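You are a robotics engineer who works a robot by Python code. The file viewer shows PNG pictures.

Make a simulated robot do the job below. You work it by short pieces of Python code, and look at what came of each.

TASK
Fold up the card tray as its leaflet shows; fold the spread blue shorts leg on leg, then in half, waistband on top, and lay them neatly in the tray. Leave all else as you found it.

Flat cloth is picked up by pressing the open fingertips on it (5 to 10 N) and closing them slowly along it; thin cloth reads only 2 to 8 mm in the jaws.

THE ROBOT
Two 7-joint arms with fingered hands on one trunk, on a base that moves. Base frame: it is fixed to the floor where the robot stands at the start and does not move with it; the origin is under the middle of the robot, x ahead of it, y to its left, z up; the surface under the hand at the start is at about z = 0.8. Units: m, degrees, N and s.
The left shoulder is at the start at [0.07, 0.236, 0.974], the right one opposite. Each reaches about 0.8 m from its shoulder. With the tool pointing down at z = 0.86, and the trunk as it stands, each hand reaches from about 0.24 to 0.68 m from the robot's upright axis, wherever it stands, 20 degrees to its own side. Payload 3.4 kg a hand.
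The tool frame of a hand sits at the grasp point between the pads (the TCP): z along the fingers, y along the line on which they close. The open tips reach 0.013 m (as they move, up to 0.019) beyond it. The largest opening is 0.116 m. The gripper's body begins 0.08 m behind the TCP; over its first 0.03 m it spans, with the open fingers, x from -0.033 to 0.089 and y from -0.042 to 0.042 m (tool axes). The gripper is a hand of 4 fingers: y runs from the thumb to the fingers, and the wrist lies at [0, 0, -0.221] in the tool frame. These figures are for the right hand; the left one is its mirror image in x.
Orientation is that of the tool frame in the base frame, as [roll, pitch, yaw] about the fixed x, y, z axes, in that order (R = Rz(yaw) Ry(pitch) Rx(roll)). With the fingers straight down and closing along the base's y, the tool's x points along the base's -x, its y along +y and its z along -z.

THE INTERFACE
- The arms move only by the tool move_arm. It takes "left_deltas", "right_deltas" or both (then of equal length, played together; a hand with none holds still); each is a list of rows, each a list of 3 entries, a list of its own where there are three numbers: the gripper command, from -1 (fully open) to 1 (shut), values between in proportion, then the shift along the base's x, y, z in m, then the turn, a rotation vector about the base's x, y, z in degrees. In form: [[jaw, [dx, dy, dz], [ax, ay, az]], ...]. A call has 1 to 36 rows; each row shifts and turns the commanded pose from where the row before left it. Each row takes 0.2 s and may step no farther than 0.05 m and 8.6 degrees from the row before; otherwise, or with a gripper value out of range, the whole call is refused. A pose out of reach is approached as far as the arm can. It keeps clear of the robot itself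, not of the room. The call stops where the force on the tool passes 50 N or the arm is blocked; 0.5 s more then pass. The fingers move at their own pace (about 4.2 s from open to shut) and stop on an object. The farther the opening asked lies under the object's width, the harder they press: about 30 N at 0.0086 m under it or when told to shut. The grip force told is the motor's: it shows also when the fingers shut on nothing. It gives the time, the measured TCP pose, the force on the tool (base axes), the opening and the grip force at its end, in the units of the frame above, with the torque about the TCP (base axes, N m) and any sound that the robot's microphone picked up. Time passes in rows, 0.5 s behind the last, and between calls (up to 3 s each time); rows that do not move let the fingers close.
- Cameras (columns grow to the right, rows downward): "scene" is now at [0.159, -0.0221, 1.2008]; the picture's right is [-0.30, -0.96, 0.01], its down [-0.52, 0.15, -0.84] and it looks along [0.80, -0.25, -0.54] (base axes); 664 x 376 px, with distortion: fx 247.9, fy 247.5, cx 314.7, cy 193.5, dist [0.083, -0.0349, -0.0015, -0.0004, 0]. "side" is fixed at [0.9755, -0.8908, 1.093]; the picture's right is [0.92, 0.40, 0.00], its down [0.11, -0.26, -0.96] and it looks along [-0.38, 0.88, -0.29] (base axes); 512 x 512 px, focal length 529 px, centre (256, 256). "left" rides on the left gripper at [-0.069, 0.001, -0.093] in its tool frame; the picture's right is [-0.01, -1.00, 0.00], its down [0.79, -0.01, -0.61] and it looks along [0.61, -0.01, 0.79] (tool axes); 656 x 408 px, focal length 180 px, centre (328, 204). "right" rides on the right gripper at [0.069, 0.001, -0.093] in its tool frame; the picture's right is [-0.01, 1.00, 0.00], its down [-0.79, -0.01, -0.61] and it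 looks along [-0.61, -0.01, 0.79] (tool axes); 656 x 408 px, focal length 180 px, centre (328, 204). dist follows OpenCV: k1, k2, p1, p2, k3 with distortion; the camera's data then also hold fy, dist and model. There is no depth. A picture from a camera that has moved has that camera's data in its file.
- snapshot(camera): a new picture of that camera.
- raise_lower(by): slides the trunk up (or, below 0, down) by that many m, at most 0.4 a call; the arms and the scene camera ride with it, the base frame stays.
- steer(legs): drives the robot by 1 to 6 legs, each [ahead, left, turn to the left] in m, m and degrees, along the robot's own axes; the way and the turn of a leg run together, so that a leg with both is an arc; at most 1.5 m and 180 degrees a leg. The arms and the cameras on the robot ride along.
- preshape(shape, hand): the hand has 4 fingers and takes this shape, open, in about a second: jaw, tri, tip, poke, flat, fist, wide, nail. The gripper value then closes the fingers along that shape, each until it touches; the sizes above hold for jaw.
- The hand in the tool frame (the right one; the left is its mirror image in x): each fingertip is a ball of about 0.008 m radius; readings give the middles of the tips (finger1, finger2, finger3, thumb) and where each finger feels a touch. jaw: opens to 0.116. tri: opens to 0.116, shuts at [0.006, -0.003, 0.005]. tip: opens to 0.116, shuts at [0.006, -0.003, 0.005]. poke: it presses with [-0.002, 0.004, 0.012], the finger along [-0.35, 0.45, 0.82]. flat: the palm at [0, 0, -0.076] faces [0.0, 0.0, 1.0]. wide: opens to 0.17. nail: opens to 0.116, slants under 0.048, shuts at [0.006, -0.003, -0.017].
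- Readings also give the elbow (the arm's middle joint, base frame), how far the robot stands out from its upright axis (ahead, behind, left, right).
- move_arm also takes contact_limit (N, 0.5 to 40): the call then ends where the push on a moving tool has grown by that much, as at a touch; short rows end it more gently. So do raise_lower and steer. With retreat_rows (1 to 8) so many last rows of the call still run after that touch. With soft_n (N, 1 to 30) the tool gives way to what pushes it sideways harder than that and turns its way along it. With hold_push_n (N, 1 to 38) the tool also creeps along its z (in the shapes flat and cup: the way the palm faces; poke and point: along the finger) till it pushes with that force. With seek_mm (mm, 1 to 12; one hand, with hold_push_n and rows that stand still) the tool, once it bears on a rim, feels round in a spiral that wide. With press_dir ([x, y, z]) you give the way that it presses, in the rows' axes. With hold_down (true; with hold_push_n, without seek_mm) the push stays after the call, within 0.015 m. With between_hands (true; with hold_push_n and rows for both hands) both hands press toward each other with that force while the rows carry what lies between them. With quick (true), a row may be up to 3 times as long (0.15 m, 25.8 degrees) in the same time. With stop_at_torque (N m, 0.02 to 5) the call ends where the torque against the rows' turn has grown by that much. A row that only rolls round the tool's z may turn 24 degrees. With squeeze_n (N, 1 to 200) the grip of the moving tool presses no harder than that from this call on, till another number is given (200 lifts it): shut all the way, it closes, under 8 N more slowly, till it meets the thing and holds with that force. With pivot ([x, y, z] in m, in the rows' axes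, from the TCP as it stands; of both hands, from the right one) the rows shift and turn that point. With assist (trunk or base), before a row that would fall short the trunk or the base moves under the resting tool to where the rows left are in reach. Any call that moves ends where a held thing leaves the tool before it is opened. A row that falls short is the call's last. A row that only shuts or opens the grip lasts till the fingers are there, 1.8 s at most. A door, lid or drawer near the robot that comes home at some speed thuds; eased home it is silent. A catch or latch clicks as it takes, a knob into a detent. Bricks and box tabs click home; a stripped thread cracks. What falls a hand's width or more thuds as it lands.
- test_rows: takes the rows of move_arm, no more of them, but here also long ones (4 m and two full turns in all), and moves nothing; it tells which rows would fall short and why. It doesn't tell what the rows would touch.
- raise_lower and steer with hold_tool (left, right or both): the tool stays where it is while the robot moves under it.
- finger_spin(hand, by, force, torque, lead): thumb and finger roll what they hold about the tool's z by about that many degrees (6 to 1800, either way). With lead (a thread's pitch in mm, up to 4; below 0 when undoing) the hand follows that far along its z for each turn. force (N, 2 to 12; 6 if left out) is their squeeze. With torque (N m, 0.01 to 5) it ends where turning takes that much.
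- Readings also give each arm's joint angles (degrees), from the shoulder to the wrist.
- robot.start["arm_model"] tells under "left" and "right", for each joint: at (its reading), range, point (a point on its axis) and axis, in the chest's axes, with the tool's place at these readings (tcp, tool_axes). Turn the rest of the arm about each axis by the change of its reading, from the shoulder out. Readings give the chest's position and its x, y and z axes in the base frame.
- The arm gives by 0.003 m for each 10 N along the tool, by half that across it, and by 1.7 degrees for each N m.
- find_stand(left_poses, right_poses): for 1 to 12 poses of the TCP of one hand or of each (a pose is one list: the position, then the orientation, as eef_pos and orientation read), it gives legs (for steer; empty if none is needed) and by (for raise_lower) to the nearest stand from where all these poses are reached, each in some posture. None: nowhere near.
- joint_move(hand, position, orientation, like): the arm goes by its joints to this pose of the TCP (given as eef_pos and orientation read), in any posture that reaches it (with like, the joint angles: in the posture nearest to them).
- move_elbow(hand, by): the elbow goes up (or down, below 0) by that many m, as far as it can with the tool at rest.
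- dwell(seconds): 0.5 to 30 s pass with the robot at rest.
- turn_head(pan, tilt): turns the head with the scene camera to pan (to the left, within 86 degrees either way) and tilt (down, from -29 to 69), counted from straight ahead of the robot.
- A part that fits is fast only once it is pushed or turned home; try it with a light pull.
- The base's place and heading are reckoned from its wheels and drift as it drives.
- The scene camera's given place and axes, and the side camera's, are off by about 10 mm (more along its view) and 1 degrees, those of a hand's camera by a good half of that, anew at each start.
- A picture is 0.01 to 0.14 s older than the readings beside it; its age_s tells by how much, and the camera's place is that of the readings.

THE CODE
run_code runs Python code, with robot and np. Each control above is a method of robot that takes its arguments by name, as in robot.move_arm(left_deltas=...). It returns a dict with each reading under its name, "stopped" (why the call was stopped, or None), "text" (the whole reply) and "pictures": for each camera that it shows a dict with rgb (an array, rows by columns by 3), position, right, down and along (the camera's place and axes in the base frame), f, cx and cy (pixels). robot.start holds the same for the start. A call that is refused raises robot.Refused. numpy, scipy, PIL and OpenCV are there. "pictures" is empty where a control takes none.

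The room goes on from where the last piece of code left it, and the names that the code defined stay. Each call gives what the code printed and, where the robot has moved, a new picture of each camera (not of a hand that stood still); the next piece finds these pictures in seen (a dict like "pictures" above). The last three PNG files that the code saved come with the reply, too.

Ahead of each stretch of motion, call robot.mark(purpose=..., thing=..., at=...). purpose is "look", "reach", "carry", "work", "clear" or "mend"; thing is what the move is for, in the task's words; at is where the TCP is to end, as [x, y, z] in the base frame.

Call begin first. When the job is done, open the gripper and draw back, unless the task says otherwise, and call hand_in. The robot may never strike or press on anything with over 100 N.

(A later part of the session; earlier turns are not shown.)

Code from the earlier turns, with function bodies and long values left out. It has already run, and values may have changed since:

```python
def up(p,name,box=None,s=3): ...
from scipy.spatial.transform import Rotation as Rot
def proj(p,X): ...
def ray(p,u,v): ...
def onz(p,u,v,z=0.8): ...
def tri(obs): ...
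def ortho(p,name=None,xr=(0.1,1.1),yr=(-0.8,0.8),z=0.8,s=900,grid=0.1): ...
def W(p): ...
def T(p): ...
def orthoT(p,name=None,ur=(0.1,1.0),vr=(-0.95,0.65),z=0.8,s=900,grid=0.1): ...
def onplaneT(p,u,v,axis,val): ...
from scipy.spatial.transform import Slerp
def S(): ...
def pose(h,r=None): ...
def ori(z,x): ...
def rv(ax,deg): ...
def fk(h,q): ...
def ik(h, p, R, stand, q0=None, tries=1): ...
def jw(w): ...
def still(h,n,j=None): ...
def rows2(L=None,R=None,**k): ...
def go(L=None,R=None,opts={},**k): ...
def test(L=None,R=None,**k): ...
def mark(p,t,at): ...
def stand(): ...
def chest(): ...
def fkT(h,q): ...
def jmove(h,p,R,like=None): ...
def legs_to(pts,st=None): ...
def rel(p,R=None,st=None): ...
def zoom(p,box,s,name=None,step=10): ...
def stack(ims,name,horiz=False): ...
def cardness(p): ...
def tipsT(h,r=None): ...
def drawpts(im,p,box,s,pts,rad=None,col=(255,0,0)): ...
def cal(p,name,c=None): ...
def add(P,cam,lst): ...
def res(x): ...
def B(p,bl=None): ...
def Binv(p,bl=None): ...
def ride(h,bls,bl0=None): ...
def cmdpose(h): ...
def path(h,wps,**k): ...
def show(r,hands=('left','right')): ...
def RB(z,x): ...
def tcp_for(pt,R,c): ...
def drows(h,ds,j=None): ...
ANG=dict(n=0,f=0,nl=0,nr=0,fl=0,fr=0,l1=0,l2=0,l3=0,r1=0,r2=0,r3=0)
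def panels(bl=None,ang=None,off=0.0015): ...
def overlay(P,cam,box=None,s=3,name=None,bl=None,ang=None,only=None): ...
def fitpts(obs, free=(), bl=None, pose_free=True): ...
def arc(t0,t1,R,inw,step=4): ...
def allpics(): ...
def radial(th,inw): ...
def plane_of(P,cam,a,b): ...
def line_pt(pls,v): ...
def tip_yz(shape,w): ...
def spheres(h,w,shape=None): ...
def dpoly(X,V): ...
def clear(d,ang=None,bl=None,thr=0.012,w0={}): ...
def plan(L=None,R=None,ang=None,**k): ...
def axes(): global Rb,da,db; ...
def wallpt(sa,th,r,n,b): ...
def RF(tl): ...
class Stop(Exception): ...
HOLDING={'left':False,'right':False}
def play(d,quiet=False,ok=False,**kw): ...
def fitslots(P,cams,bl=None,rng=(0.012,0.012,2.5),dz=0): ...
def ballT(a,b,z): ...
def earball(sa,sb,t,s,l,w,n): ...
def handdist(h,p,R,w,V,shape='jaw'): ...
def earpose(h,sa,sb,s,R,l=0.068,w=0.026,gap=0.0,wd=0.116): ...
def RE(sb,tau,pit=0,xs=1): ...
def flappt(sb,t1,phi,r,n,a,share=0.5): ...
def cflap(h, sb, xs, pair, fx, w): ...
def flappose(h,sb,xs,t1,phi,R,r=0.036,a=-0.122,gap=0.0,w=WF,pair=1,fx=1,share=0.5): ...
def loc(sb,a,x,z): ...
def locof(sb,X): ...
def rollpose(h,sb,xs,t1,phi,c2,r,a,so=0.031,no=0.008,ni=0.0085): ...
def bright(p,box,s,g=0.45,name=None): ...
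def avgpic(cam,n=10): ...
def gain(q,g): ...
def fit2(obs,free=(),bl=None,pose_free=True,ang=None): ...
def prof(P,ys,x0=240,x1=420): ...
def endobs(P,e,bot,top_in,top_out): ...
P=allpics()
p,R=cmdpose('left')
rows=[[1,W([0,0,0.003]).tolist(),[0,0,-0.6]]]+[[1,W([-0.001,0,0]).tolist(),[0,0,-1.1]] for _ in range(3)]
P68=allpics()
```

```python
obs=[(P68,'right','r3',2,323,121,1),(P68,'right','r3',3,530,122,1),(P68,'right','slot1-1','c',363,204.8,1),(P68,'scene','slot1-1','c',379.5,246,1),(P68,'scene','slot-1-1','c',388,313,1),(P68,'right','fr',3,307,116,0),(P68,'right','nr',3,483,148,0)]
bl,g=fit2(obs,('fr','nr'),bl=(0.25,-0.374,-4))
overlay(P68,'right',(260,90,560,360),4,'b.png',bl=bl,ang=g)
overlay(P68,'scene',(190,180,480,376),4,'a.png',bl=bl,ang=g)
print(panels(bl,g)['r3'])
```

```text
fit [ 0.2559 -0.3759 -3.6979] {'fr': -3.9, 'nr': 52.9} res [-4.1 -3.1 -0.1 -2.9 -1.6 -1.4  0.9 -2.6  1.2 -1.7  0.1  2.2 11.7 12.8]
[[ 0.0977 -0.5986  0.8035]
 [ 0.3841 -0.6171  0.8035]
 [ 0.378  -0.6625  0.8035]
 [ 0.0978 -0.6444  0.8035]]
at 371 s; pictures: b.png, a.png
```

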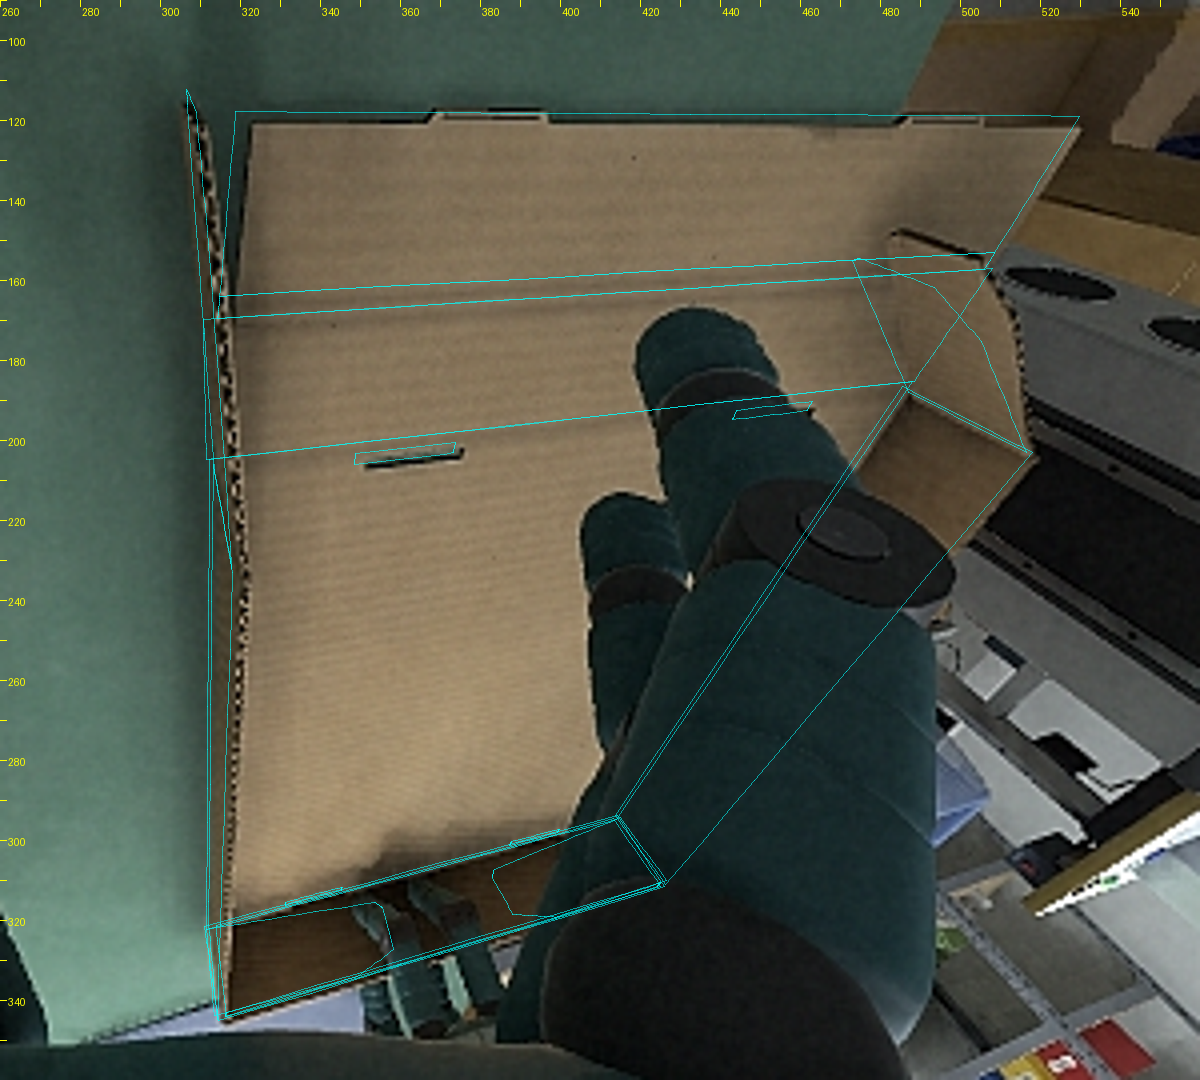

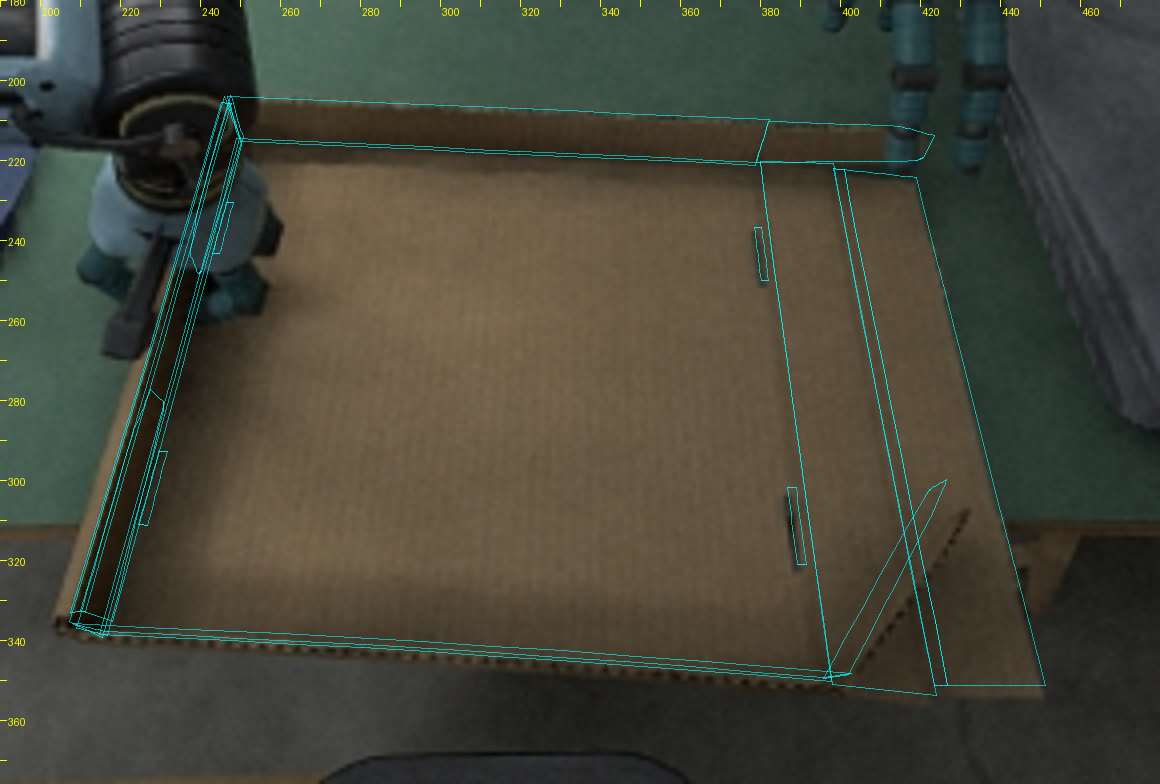

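```python
obs=[(P68,'right','r3',2,323,121,1),(P68,'right','r3',3,530,122,1),(P68,'right','slot1-1','c',363,204.8,1),(P68,'scene','slot1-1','c',379.5,246,1),(P68,'scene','slot-1-1','c',388,313,1),(P68,'right','fr',3,308,116,0),(P68,'right','nr',2,483,148,0),(P68,'right','f',2,316.5,345,0),(P68,'right','n',3,518.5,205,-1)]
bl,g=fit2(obs,('fr','nr'),bl=(0.25,-0.374,-4))
overlay(P68,'right',(260,90,560,360),4,'b.png',bl=bl,ang=g)
overlay(P68,'left',None,2,'a.png',bl=bl,ang=g)
print(panels(bl,g)['r3'],Binv(pose('left')[0],bl))
BL=np.array(bl);axes();ANG.update(g)
st=stand()
for s in (47,90,135,171):
    p=earpose('right',-1,-1,s,RF(4),w=0.028);print('near',s,np.round(p,3),ik('right',p,RF(4),st))
for s in (0,45,90,135,171):
    p=earpose('right',1,-1,s,RF(15));print('far',s,np.round(p,3),ik('right',p,RF(15),st))
for t1,phi,tau,pit in [(8,4,42,0),(54,9,29,18),(88,10,20,27),(91,48,18,28),(89,97,22,28)]:
    R=RE(-1,tau,pit,-1);p,n=flappose('right',-1,-1,t1,phi,R,r=0.034,a=-0.120);print(t1,phi,np.round(p,3),ik('right',p,R,st,[90,40,-115,110,-104,78,150]))
```

```text
fit [ 0.2542 -0.374  -4.1425] {'fr': -5.6, 'nr': 47.7} res [-0.  -2.3  0.4 -0.5  0.3 -1.   0.5 -1.5  0.2 -0.2  0.2  3.3  0.9  1.1
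 -2.7  0.   0.9 -0.8]
[[ 0.0943 -0.5955  0.8035]
 [ 0.3806 -0.6162  0.8035]
 [ 0.3742 -0.6616  0.8035]
 [ 0.0941 -0.6413  0.8035]] [0.0317 0.1751 0.821 ]
near 47 [ 0.194 -0.62   0.833] (np.float64(0.0), array([  88.,   73., -116.,  136., -107.,   73.,   70.]), array([ 0.075, -0.874,  1.159]), array([ 0.21 , -0.622,  1.054]))
near 90 [ 0.225 -0.576  0.836] (np.float64(0.0), array([  88.,   60., -114.,  130., -103.,   73.,   76.]), array([ 0.132, -0.842,  1.16 ]), array([ 0.241, -0.577,  1.057]))
near 135 [ 0.215 -0.524  0.835] (np.float64(0.0), array([  86.,   49., -112.,  129., -103.,   73.,   86.]), array([ 0.17 , -0.807,  1.153]), array([ 0.231, -0.525,  1.055]))
near 171 [ 0.182 -0.497  0.831] (np.float64(0.0), array([  83.,   44., -111.,  132., -107.,   75.,   95.]), array([ 0.183, -0.79 ,  1.14 ]), array([ 0.198, -0.498,  1.052]))
far 0 [ 0.331 -0.642  0.848] (np.float64(0.0), array([  91.,   52., -113.,   95.,  -80.,   80.,   44.]), array([ 0.161, -0.818,  1.17 ]), array([ 0.388, -0.646,  1.062]))
far 45 [ 0.281 -0.625  0.853] (np.float64(0.0), array([  93.,   58., -114.,  109.,  -83.,   79.,   53.]), array([ 0.14 , -0.836,  1.173]), array([ 0.338, -0.63 ,  1.067]))
far 90 [ 0.257 -0.578  0.855] (np.float64(0.0), array([  92.,   53., -113.,  114.,  -83.,   77.,   63.]), array([ 0.157, -0.822,  1.173]), array([ 0.315, -0.582,  1.069]))
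far 135 [ 0.274 -0.528  0.854] (np.float64(0.0), array([  91.,   42., -111.,  108.,  -81.,   76.,   67.]), array([ 0.192, -0.783,  1.171]), array([ 0.331, -0.532,  1.068]))
far 171 [ 0.31  -0.506  0.851] (np.float64(0.0), array([  90.,   34., -110.,   97.,  -78.,   77.,   63.]), array([ 0.211, -0.752,  1.167]), array([ 0.368, -0.511,  1.065]))
8 4 [ 0.098 -0.613  0.828] (np.float64(0.0), array([  83.,  117., -132.,  139.,  -76.,   43.,   92.]), array([-0.136, -0.874,  1.167]), array([ 0.087, -0.761,  0.993]))
54 9 [ 0.107 -0.575  0.895] (np.float64(8.2), array([ 18.,  99., -48., 144., -71.,  56., 133.]), array([-0.018, -0.894,  1.202]), array([ 0.169, -0.69 ,  1.074]))
88 10 [ 0.112 -0.523  0.912] (np.float64(0.0), array([  91.,   74., -111.,  142.,  -72.,   68.,  159.]), array([ 0.075, -0.874,  1.167]), array([ 0.201, -0.606,  1.097]))
91 48 [ 0.114 -0.494  0.905] (np.float64(0.0), array([  88.,   63., -109.,  139.,  -73.,   66.,  166.]), array([ 0.118, -0.852,  1.162]), array([ 0.208, -0.57 ,  1.091]))
89 97 [ 0.116 -0.48   0.881] (np.float64(0.0), array([  84.,   62., -110.,  137.,  -77.,   59.,  164.]), array([ 0.121, -0.849,  1.15 ]), array([ 0.206, -0.57 ,  1.063]))
at 371 s; pictures: b.png, a.png
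```

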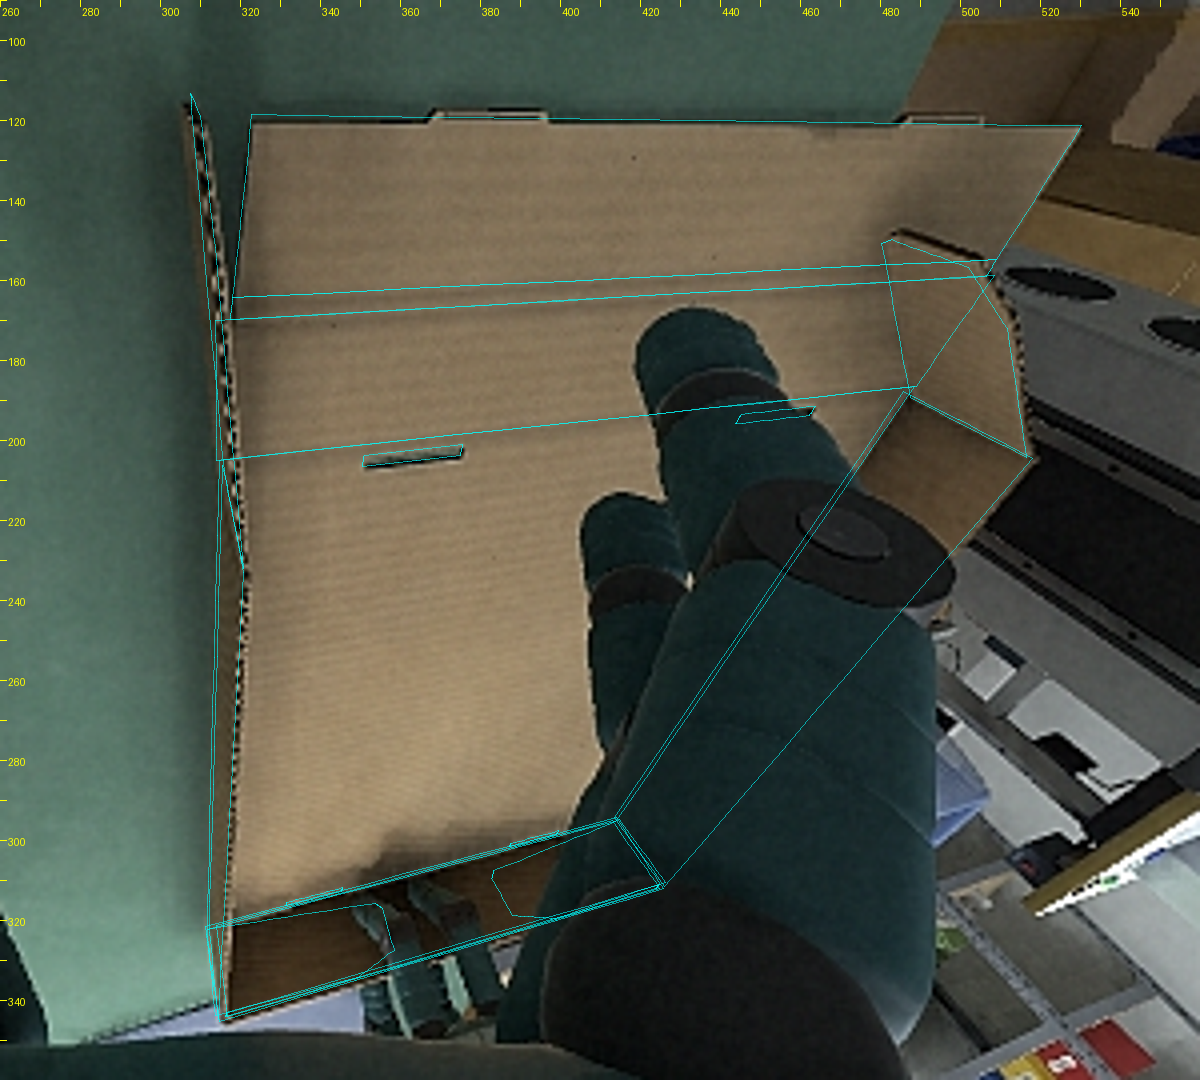

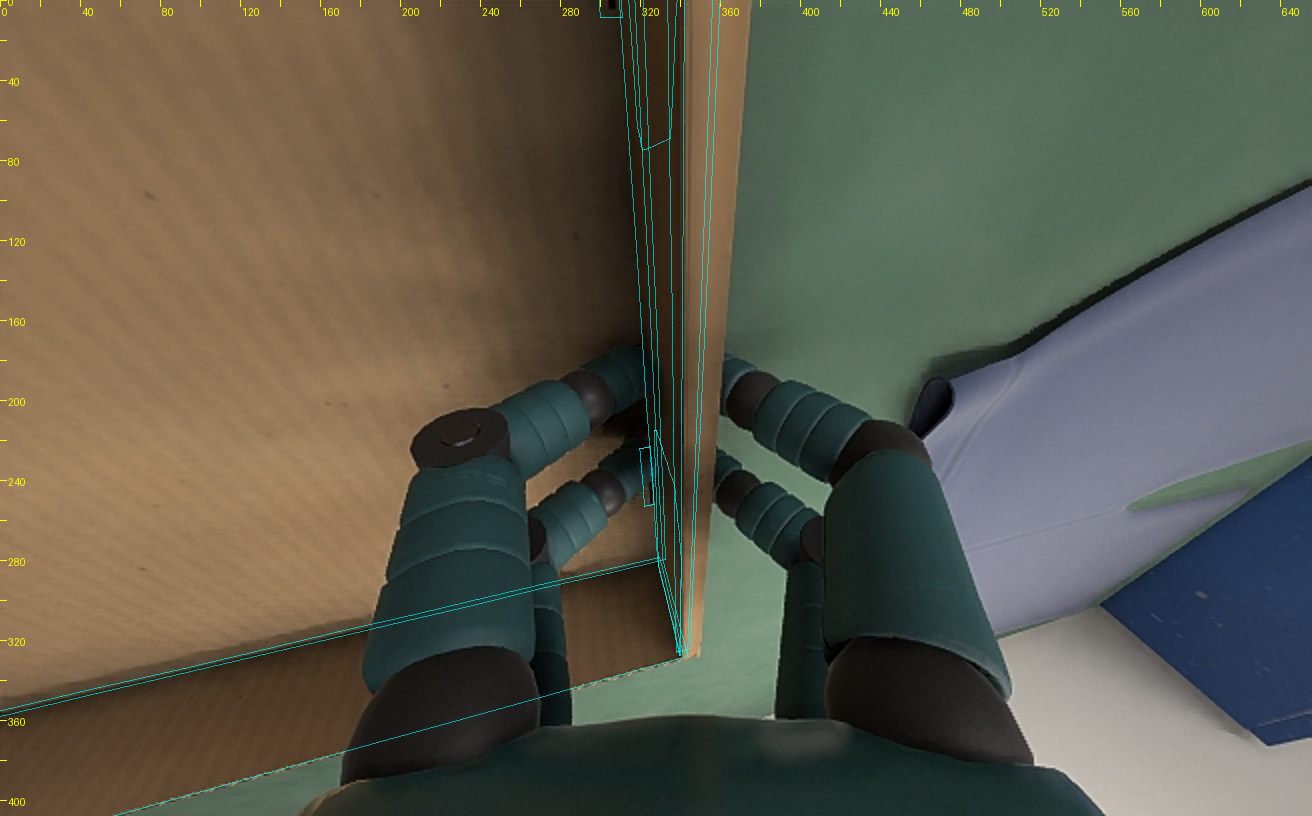

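```python
p,R=cmdpose('left')
HOLDING['left']=False
pH=B([0.035,0.02,0.826])
Lw=[(p+[0,0,0.004],R,-1),(p+[0,-0.004,0.06],R,-1),(B([0.035,0.10,0.895]),Slerp([0,1],Rot.from_matrix([R,RF(0)]))(0.5).as_matrix(),-1),(B([0.035,0.025,0.865]),RF(0),-1),(pH,RF(0),-1)]
R15=RF(15)
pF0=earpose('right',1,-1,ANG['fr'],R15,gap=0.010)
Rw=[(pF0+[0.0,0,0.03],R15,-1),(pF0,R15,-1)]
d=rows2(Lw,Rw,vmax=0.03,blend=1)
d['left_deltas']=still('left',3,-1)+d['left_deltas'];d['right_deltas']=still('right',3,-1)+d['right_deltas']
print(len(d['left_deltas']),robot.test_rows(**d)['text']);clear(d)
print(ik('left',pH,RF(0),stand()),pF0)
```

```text
21 every row is in reach
left fingertips at the last pose, as now bent (base frame): [[0.368, -0.24, 0.825], [0.379, -0.277, 0.825], [0.398, -0.272, 0.825], [0.389, -0.235, 0.826]]
right fingertips at the last pose, as now bent (base frame): [[0.463, -0.543, 0.859], [0.454, -0.506, 0.86], [0.579, -0.478, 0.826], [0.587, -0.515, 0.825]]
  near ('left', 'base') min -0.1 mm at row 3 of 21, end 10.5
  near ('left', 'fl') min 9.6 mm at row 1 of 21, end 95.0
  near ('left', 'l1') min 7.3 mm at row 1 of 21, end 93.3
  near ('left', 'l3') min 4.6 mm at row 1 of 21, end 88.3
  near ('left', 'table') min 2.9 mm at row 3 of 21, end 13.5
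  near ('right', 'fr') min 9.9 mm at row 19 of 21, end 10.0
(np.float64(0.0), array([  86.,   20., -110.,  102.,  -98.,   70.,   80.]), array([ 0.232, -0.077,  1.155]), array([ 0.291, -0.357,  1.047])) [ 0.3503 -0.6408  0.8468]
at 371 s; pictures: scene, side
```

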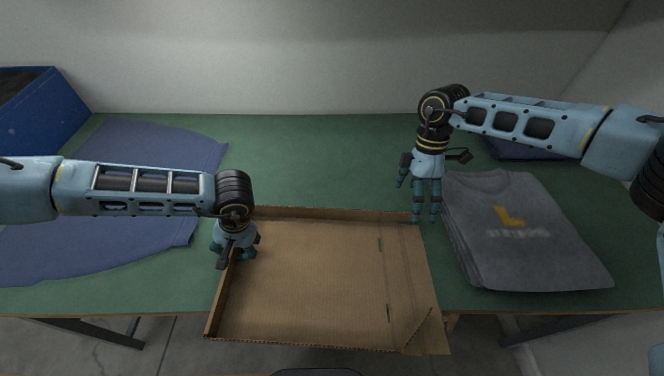

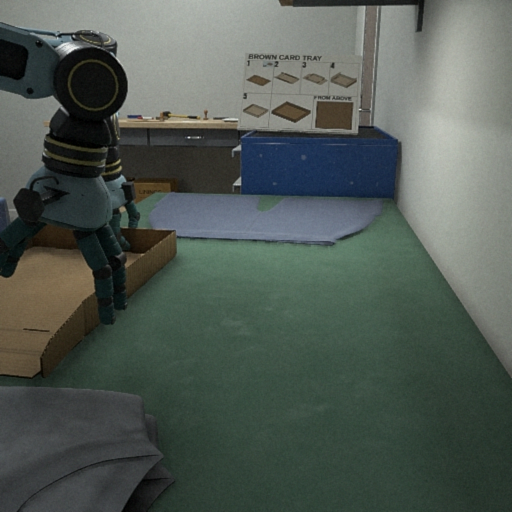

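```python
p,R=cmdpose('left')
pre=drows('left',[[0,0,0],[0,0,0.002],[0,0,0.004]],-1)
Lw=[(p+[0,-0.006,0.06],R,-1),(B([0.035,0.10,0.895]),Slerp([0,1],Rot.from_matrix([R,RF(0)]))(0.5).as_matrix(),-1),(B([0.035,0.025,0.865]),RF(0),-1),(pH,RF(0),-1)]
l=path('left',Lw,vmax=0.03,blend=1,start=(p+[0,0,0.006],R))
d={'left_deltas':pre+l,'right_deltas':still('right',3,-1)+path('right',Rw,n=len(l))}
clear(d)
mark('reach','card tray',pH)
r=play(d)
P69=allpics()
overlay(P69,'left',None,2,'a.png');overlay(P69,'right',None,2,'b.png')
```

```text
near ('left', 'base') min 1.2 mm at row 1 of 21, end 10.5
  near ('left', 'fl') min 9.6 mm at row 1 of 21, end 95.0
  near ('left', 'l1') min 7.3 mm at row 1 of 21, end 93.3
  near ('left', 'l3') min 4.6 mm at row 1 of 21, end 88.3
  near ('left', 'table') min 4.2 mm at row 1 of 21, end 13.5
  near ('right', 'fr') min 9.9 mm at row 19 of 21, end 10.0
t 376.5 stopped: None
  left p [ 0.291  -0.3572  0.8259] B [0.0355 0.0194] z [ 0.  0. -1.] x [-0.08 -1.   -0.  ] F [ 0.2 -0.3  0.6] w 0.1153 g 0.0 q [87, 21, -110, 103, -99, 70, 80] el [ 0.23 -0.08  1.15]
  right p [ 0.3499 -0.6415  0.8464] B [ 0.1148 -0.26  ] z [-0.26  0.02 -0.97] x [-0.07 -1.    0.  ] F [ 0.6 -0.4  0.1] w 0.1153 g 0.0 q [92, 48, -113, 89, -78, 79, 42] el [ 0.17 -0.81  1.17]
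at 376 s; pictures: scene, right, left, side, a.png, b.png
```

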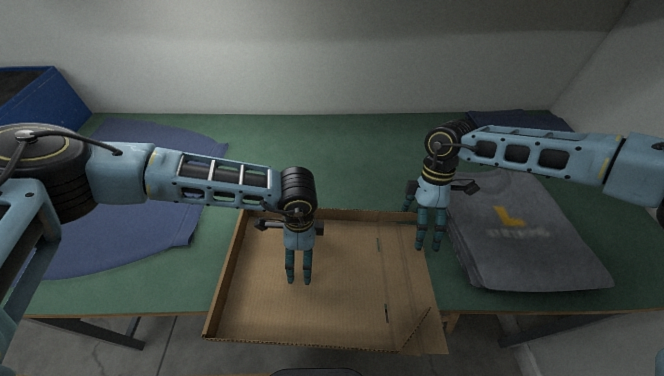

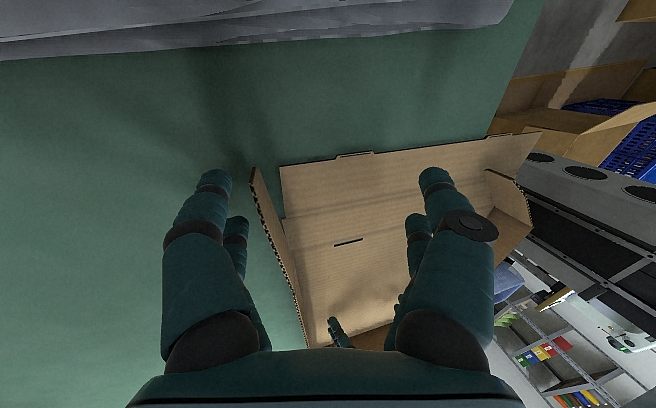

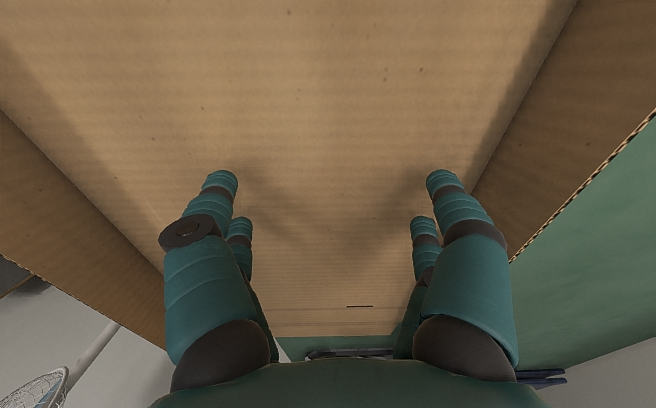

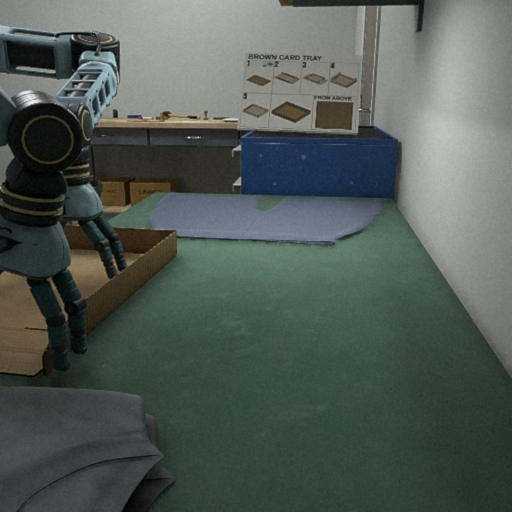

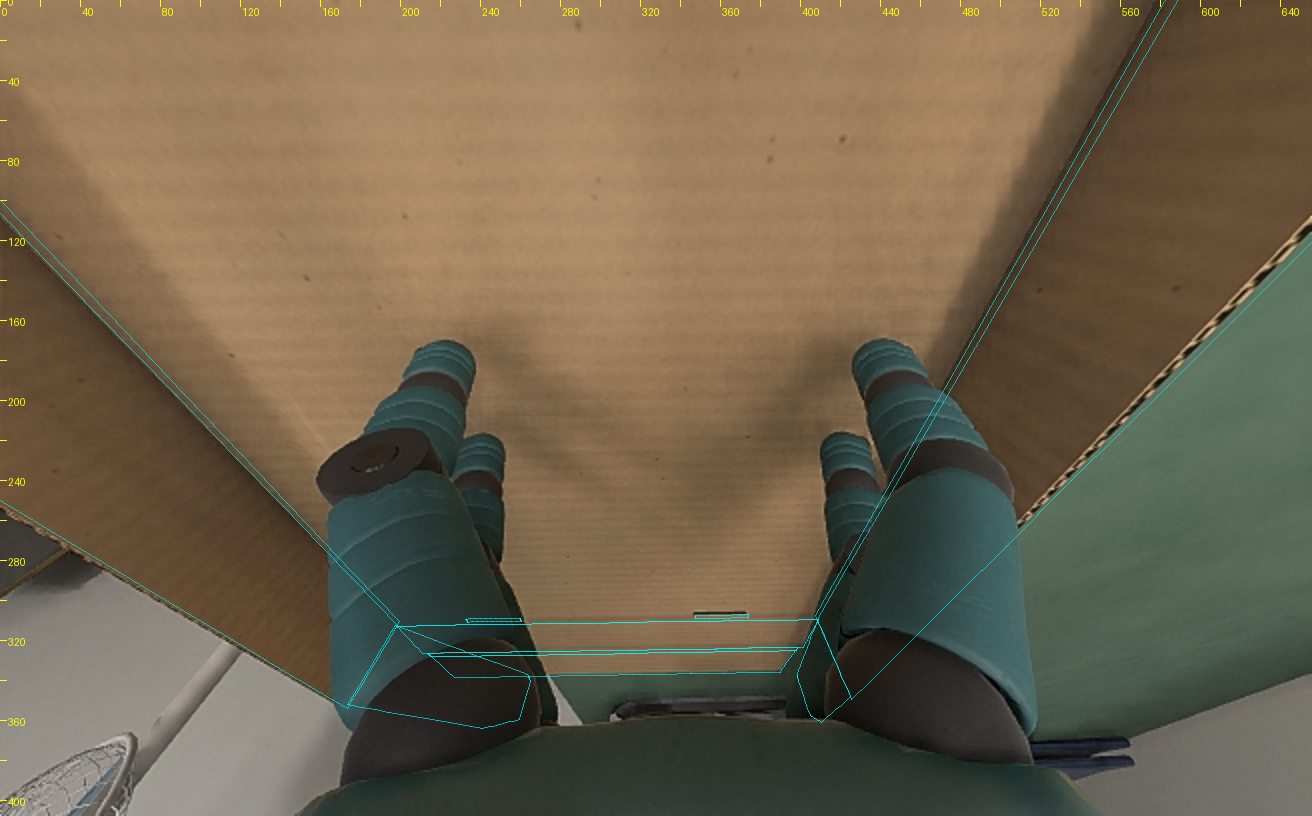

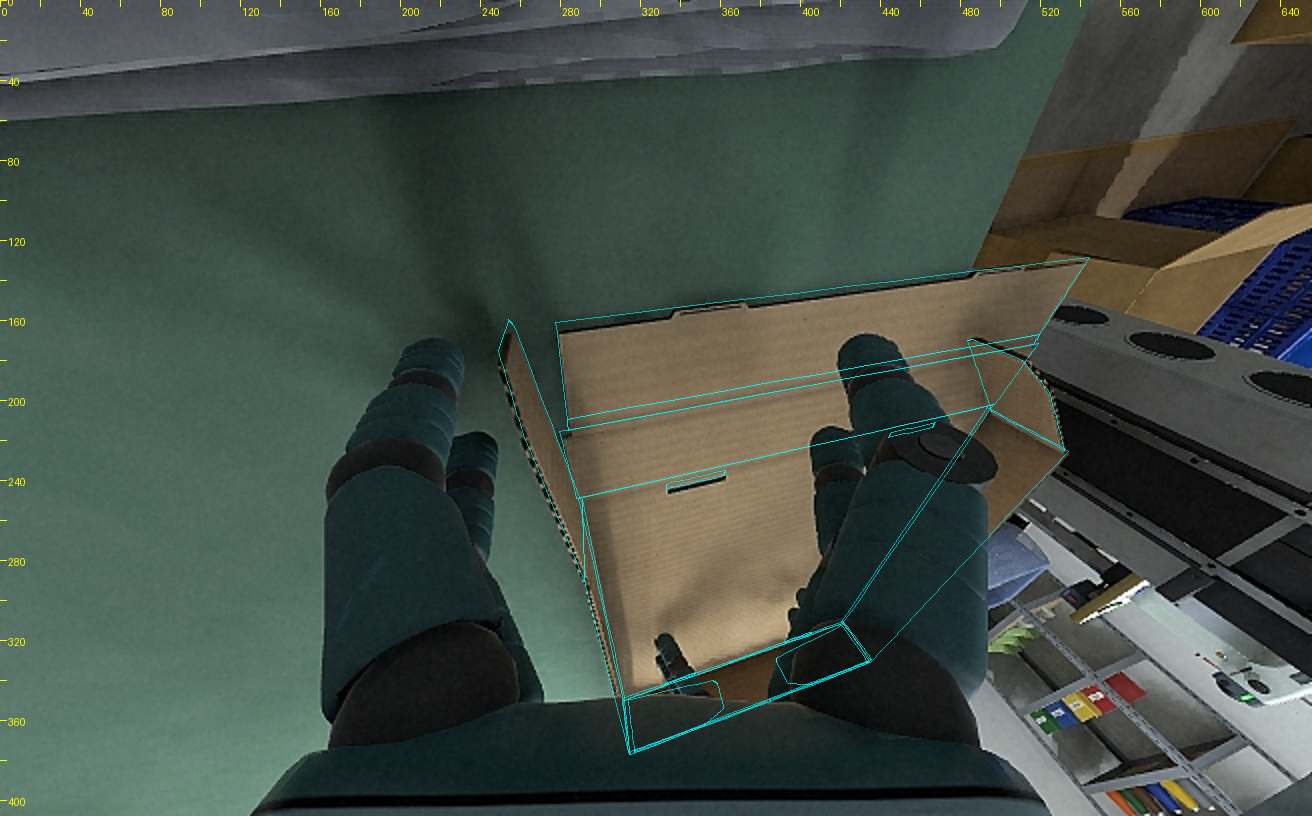

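```python
obs=[(P69,'right','r3',2,279.5,166.5,1),(P69,'right','r3',3,543,131.5,1),(P69,'right','slot1-1','c',349,241.5,1),(P69,'left','slot1-1','c',360,306.8,1),(P69,'scene','slot1-1','c',379.5,245,1),(P69,'scene','slot-1-1','c',386.5,313,1)]
bl,g=fit2(obs,(),bl=BL);BL=np.array(bl);axes()
mark('work','card tray',B([0.035,0.02,0.813]))
p,_=cmdpose('left');dz=0.8075-p[2]
r=play({'left_deltas':drows('left',[[0,0,dz*k] for k in (0.4,0.3,0.2,0.1)])})
R15=RF(15)
sw=[(earpose('right',1,-1,s,R15),R15) for s in list(range(0,166,15))+[171]]
bk=[(earpose('right',1,-1,s,R15),R15) for s in (150,130,110,92)]+[(earpose('right',1,-1,88,R15,gap=0.008),R15)]
d=plan(R=sw+bk,ang={'fr':88},vmax=0.018)
```

```text
fit [ 0.2525 -0.3704 -3.8777] {} res [ 0.3 -0.3  0.2 -0.2 -0.2  0.4  0.4  0.2 -1.2 -0.3  0.1  0.2]
t 377.6 stopped: None
  left p [ 0.2906 -0.3567  0.8135] B [0.0371 0.0163] z [ 0. -0. -1.] x [-0.08 -1.    0.  ] F [ 1.   0.4 16.8] w 0.1153 g 0.1 q [85, 20, -111, 102, -100, 69, 79] el [ 0.23 -0.08  1.14]
   left_touch : [[-0.0191, 0.0667, 0.0094], [0.0187, 0.0669, 0.0104], [0.0186, -0.0668, 0.0107], [-0.0191, -0.0661, 0.0116]]
20 rows: ['every row is in reach']
  near ('right', 'fr') min -9.2 mm at row 11 of 20, end 8.0
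at 378 s; pictures: scene, left, side
```

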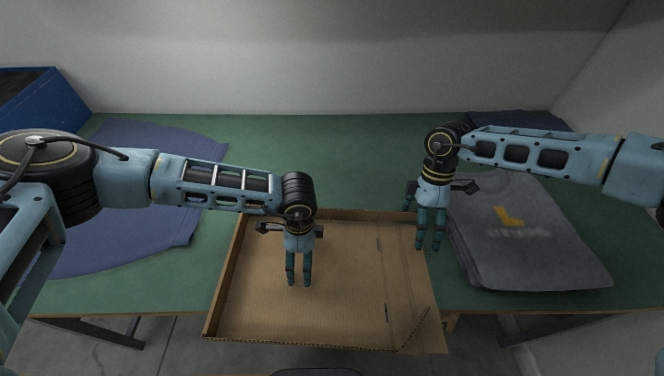

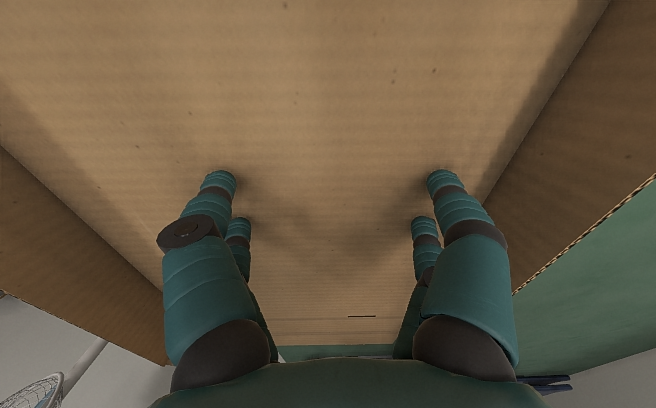

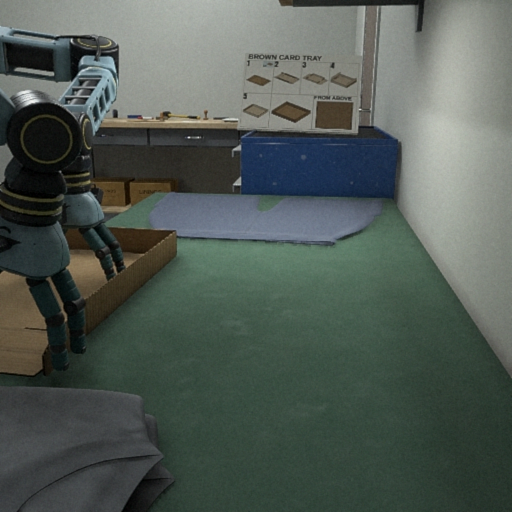

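```python
mark('work','card tray',sw[-1][0])
r=go(R=sw,vmax=0.018)
P70=allpics()
overlay(P70,'right',None,2,'b.png',ang={'fr':171})
```

```text
t 381.9 stopped: None
  right p [ 0.3103 -0.5021  0.8516] B [ 0.0665 -0.1275] z [-0.25  0.02 -0.97] x [-0.07 -1.   -0.  ] F [0.2 0.2 0. ] w 0.1153 g 0.0 q [90, 33, -110, 96, -78, 76, 63] el [ 0.21 -0.75  1.17]
   left_touch : [[-0.019, 0.0658, 0.0105], [0.0189, 0.0662, 0.01], [0.0191, -0.0664, 0.0108], [-0.0191, -0.0653, 0.0111]]
   right_touch : [None, None, [-0.0228, -0.0731, 0.0014], None]
at 382 s; pictures: scene, right, side, b.png
```

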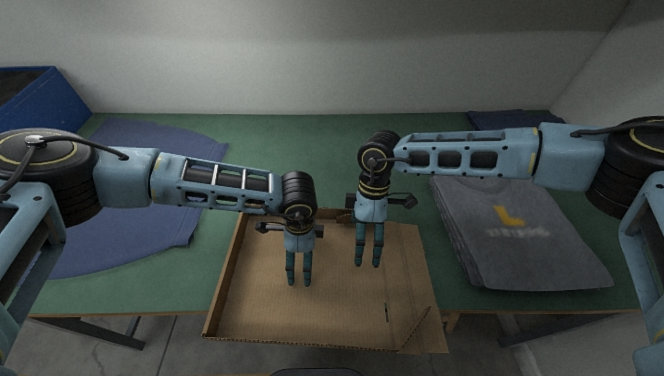

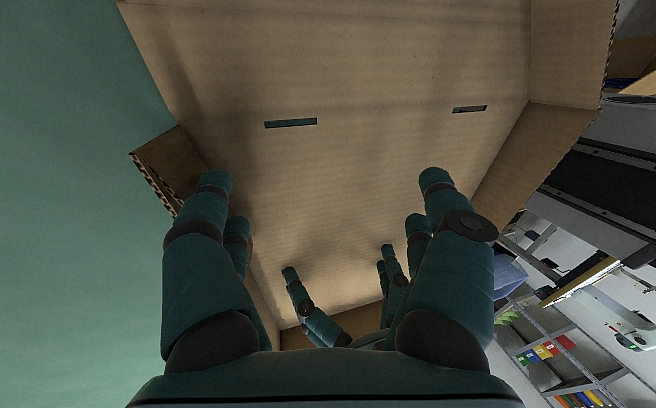

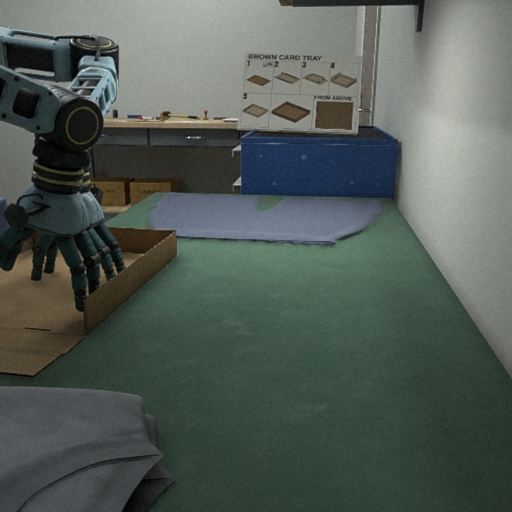

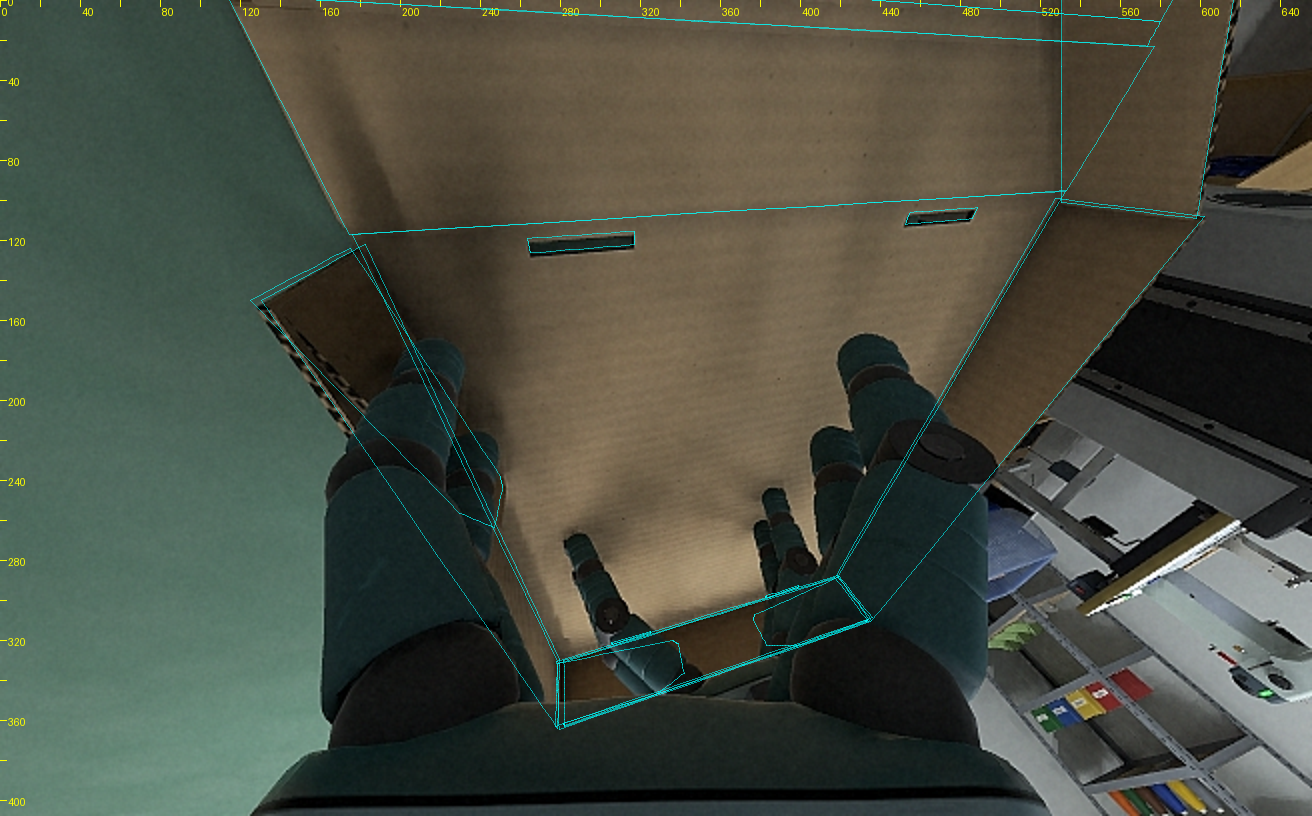

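```python
ANG['fr']=88
wd=0.066;R0=RF(2)
pN0=earpose('right',-1,-1,ANG['nr'],R0,w=0.028,gap=0.009,wd=wd)
swn=[(earpose('right',-1,-1,s,R0,w=0.028,wd=wd),R0) for s in list(range(60,166,15))+[171]]
for p,R in [(pN0,R0)]+swn: print(np.round(Binv(p),3),ik('right',p,R,stand())[:2],{k:round(handdist('right',p,R,wd,panels(None,None,0)[k])*1000) for k in ('fr','n','base')})
pb=bk[-1][0]
Rw=[(p,R,-1) for p,R in bk]+[(pb+[-0.01,-0.012,0.035],RF(12),jw(wd)),(pN0+[0.0,-0.008,0.055],R0,jw(wd)),(pN0+[0.0,-0.002,0.025],R0,jw(wd)),(pN0,R0,jw(wd))]
d=plan(R=Rw,vmax=0.018)
```

```text
[-0.07  -0.253  0.836] (np.float64(0.0), array([  88.,   77., -119.,  144., -114.,   74.,   74.])) {'fr': 71, 'n': 57, 'base': 54}
[-0.053 -0.236  0.838] (np.float64(0.0), array([  90.,   71., -119.,  140., -111.,   73.,   77.])) {'fr': 49, 'n': 54, 'base': 40}
[-0.045 -0.22   0.838] (np.float64(0.0), array([  91.,   66., -119.,  138., -109.,   72.,   79.])) {'fr': 34, 'n': 53, 'base': 29}
[-0.04  -0.203  0.839] (np.float64(0.0), array([  91.,   61., -118.,  137., -108.,   72.,   82.])) {'fr': 24, 'n': 52, 'base': 23}
[-0.04  -0.186  0.839] (np.float64(0.0), array([  91.,   56., -118.,  136., -107.,   72.,   86.])) {'fr': 25, 'n': 52, 'base': 22}
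[-0.044 -0.169  0.839] (np.float64(0.0), array([  90.,   52., -117.,  135., -107.,   72.,   89.])) {'fr': 28, 'n': 48, 'base': 22}
[-0.052 -0.154  0.838] (np.float64(0.0), array([  90.,   48., -116.,  135., -107.,   72.,   93.])) {'fr': 34, 'n': 41, 'base': 21}
[-0.063 -0.141  0.837] (np.float64(0.0), array([  89.,   45., -116.,  136., -108.,   72.,   97.])) {'fr': 47, 'n': 29, 'base': 20}
[-0.078 -0.131  0.836] (np.float64(0.0), array([  87.,   43., -116.,  137., -110.,   73.,  102.])) {'fr': 63, 'n': 15, 'base': 19}
[-0.085 -0.129  0.835] (np.float64(0.0), array([  87.,   42., -116.,  138., -110.,   74.,  103.])) {'fr': 69, 'n': 9, 'base': 18}
18 rows: ['right hand would fall short: row 14 (row 14: joint 4 at its end (1 is at the shoulder); short by 0.013 m and 1.0 degrees; another posture of the arm reaches the last pose; with assist the robot looks for a place from which the rows are in reach)']
  near ('right', 'nr') min 9.0 mm at row 17 of 18, end 9.0
  near ('right', 'fr') min -8.8 mm at row 4 of 18, end 70.9
at 382 s; pictures: scene, side
```

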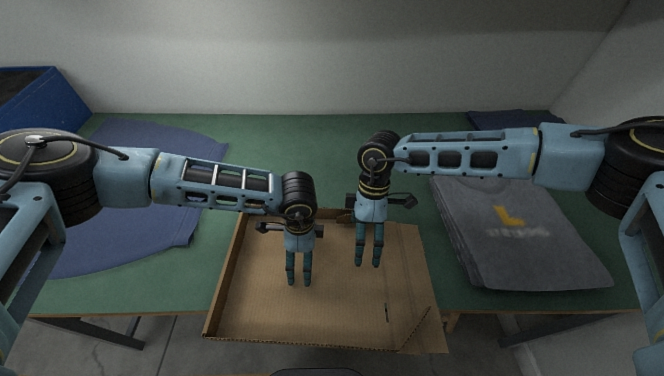

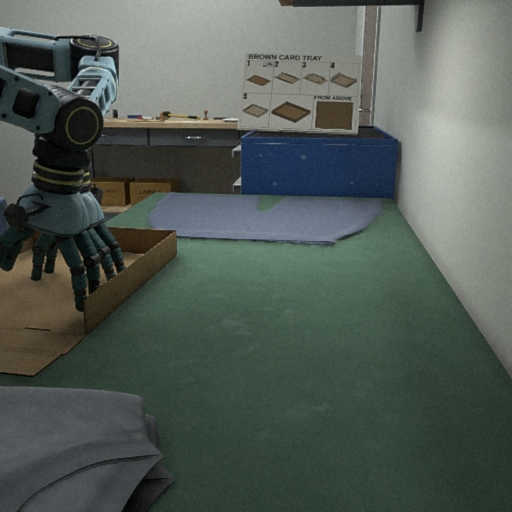

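```python
wd=0.076;R0=RF(8);R1=RF(4)
pN0=earpose('right',-1,-1,ANG['nr'],R0,w=0.026,gap=0.009,wd=wd)
swn=[(earpose('right',-1,-1,s,RF(t),w=0.028,wd=wd),RF(t)) for s,t in zip(list(range(60,166,15))+[171],[7,5,4,4,4,4,4,4,4])]
for p,R in [(pN0,R0)]+swn: print(np.round(Binv(p),3),ik('right',p,R,stand())[:2],{k:round(handdist('right',p,R,wd,panels(None,None,0)[k])*1000) for k in ('fr','n','base','r3')})
Rw=[(p,R,-1) for p,R in bk]+[(pb+[-0.01,-0.012,0.030],RF(13),jw(wd)),(pN0+[0.003,-0.006,0.048],RF(10),jw(wd)),(pN0+[0.0,-0.002,0.025],R0,jw(wd)),(pN0,R0,jw(wd))]
d=plan(R=Rw,vmax=0.016)
```

```text
[-0.065 -0.253  0.829] (np.float64(0.0), array([  90.,   73., -120.,  137., -105.,   73.,   70.])) {'fr': 61, 'n': 60, 'base': 50, 'r3': 7}
[-0.049 -0.236  0.834] (np.float64(0.0), array([  91.,   68., -119.,  135., -103.,   73.,   73.])) {'fr': 41, 'n': 58, 'base': 36, 'r3': 12}
[-0.039 -0.221  0.836] (np.float64(0.0), array([  91.,   64., -119.,  135., -104.,   72.,   76.])) {'fr': 26, 'n': 57, 'base': 26, 'r3': 16}
[-0.035 -0.203  0.837] (np.float64(0.0), array([  92.,   60., -118.,  134., -104.,   72.,   80.])) {'fr': 15, 'n': 56, 'base': 19, 'r3': 20}
[-0.035 -0.186  0.837] (np.float64(0.0), array([  91.,   55., -118.,  133., -103.,   71.,   83.])) {'fr': 17, 'n': 56, 'base': 18, 'r3': 30}
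[-0.039 -0.168  0.837] (np.float64(0.0), array([  91.,   51., -117.,  132., -103.,   71.,   87.])) {'fr': 19, 'n': 51, 'base': 18, 'r3': 44}
[-0.047 -0.153  0.836] (np.float64(0.0), array([  90.,   48., -117.,  133., -104.,   71.,   91.])) {'fr': 26, 'n': 43, 'base': 17, 'r3': 57}
[-0.06  -0.14   0.835] (np.float64(0.0), array([  89.,   45., -116.,  133., -105.,   71.,   95.])) {'fr': 41, 'n': 31, 'base': 16, 'r3': 69}
[-0.075 -0.131  0.834] (np.float64(0.0), array([  88.,   42., -116.,  135., -107.,   72.,   99.])) {'fr': 57, 'n': 16, 'base': 15, 'r3': 77}
[-0.082 -0.128  0.833] (np.float64(0.0), array([  87.,   42., -116.,  136., -107.,   72.,  101.])) {'fr': 63, 'n': 9, 'base': 14, 'r3': 79}
19 rows: ['every row is in reach']
  near ('right', 'nr') min 9.0 mm at row 19 of 19, end 9.0
  near ('right', 'fr') min -9.6 mm at row 4 of 19, end 61.5
  near ('right', 'r1') min 9.5 mm at row 19 of 19, end 9.5
  near ('right', 'r2') min 7.6 mm at row 19 of 19, end 7.6
  near ('right', 'r3') min 7.4 mm at row 19 of 19, end 7.4
  near ('right', 'table') min 10.4 mm at row 19 of 19, end 10.4
at 382 s; pictures: scene, side
```

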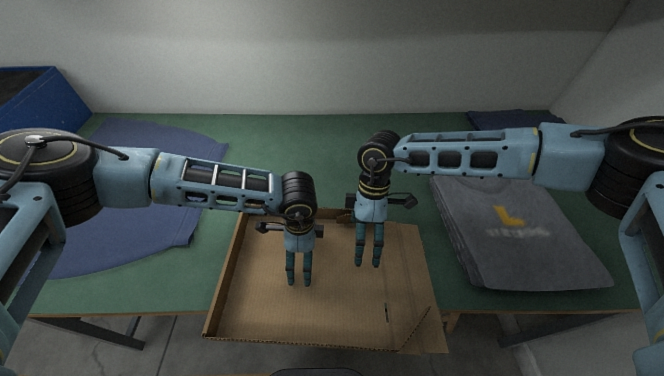

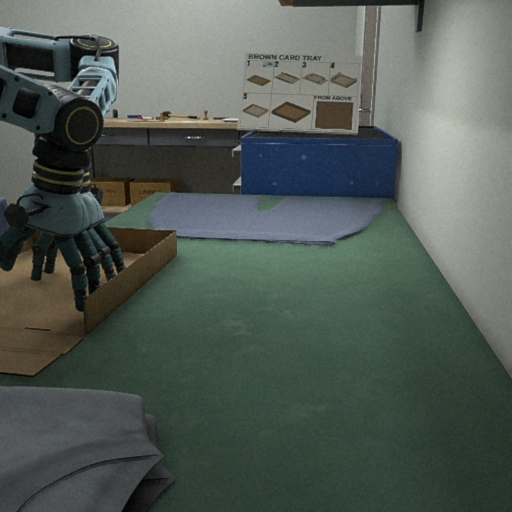

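```python
mark('reach','card tray',pN0)
r=play(d)
P71=allpics()
overlay(P71,'right',None,2,'b.png');overlay(P71,'scene',(300,150,500,376),4,'a.png')
```

```text
t 386.2 stopped: None
  right p [ 0.1706 -0.6193  0.8292] B [-0.0649 -0.2539] z [-0.14  0.01 -0.99] x [-0.07 -1.   -0.  ] F [1.  0.1 0.2] w 0.0768 g 0.1 q [91, 71, -122, 136, -105, 72, 71] el [ 0.08 -0.87  1.16]
   left_touch : [[-0.0193, 0.0666, 0.0103], [0.0189, 0.0661, 0.0113], [0.0185, -0.066, 0.0103], [-0.0195, -0.0661, 0.0106]]
at 386 s; pictures: scene, right, side, b.png, a.png
```

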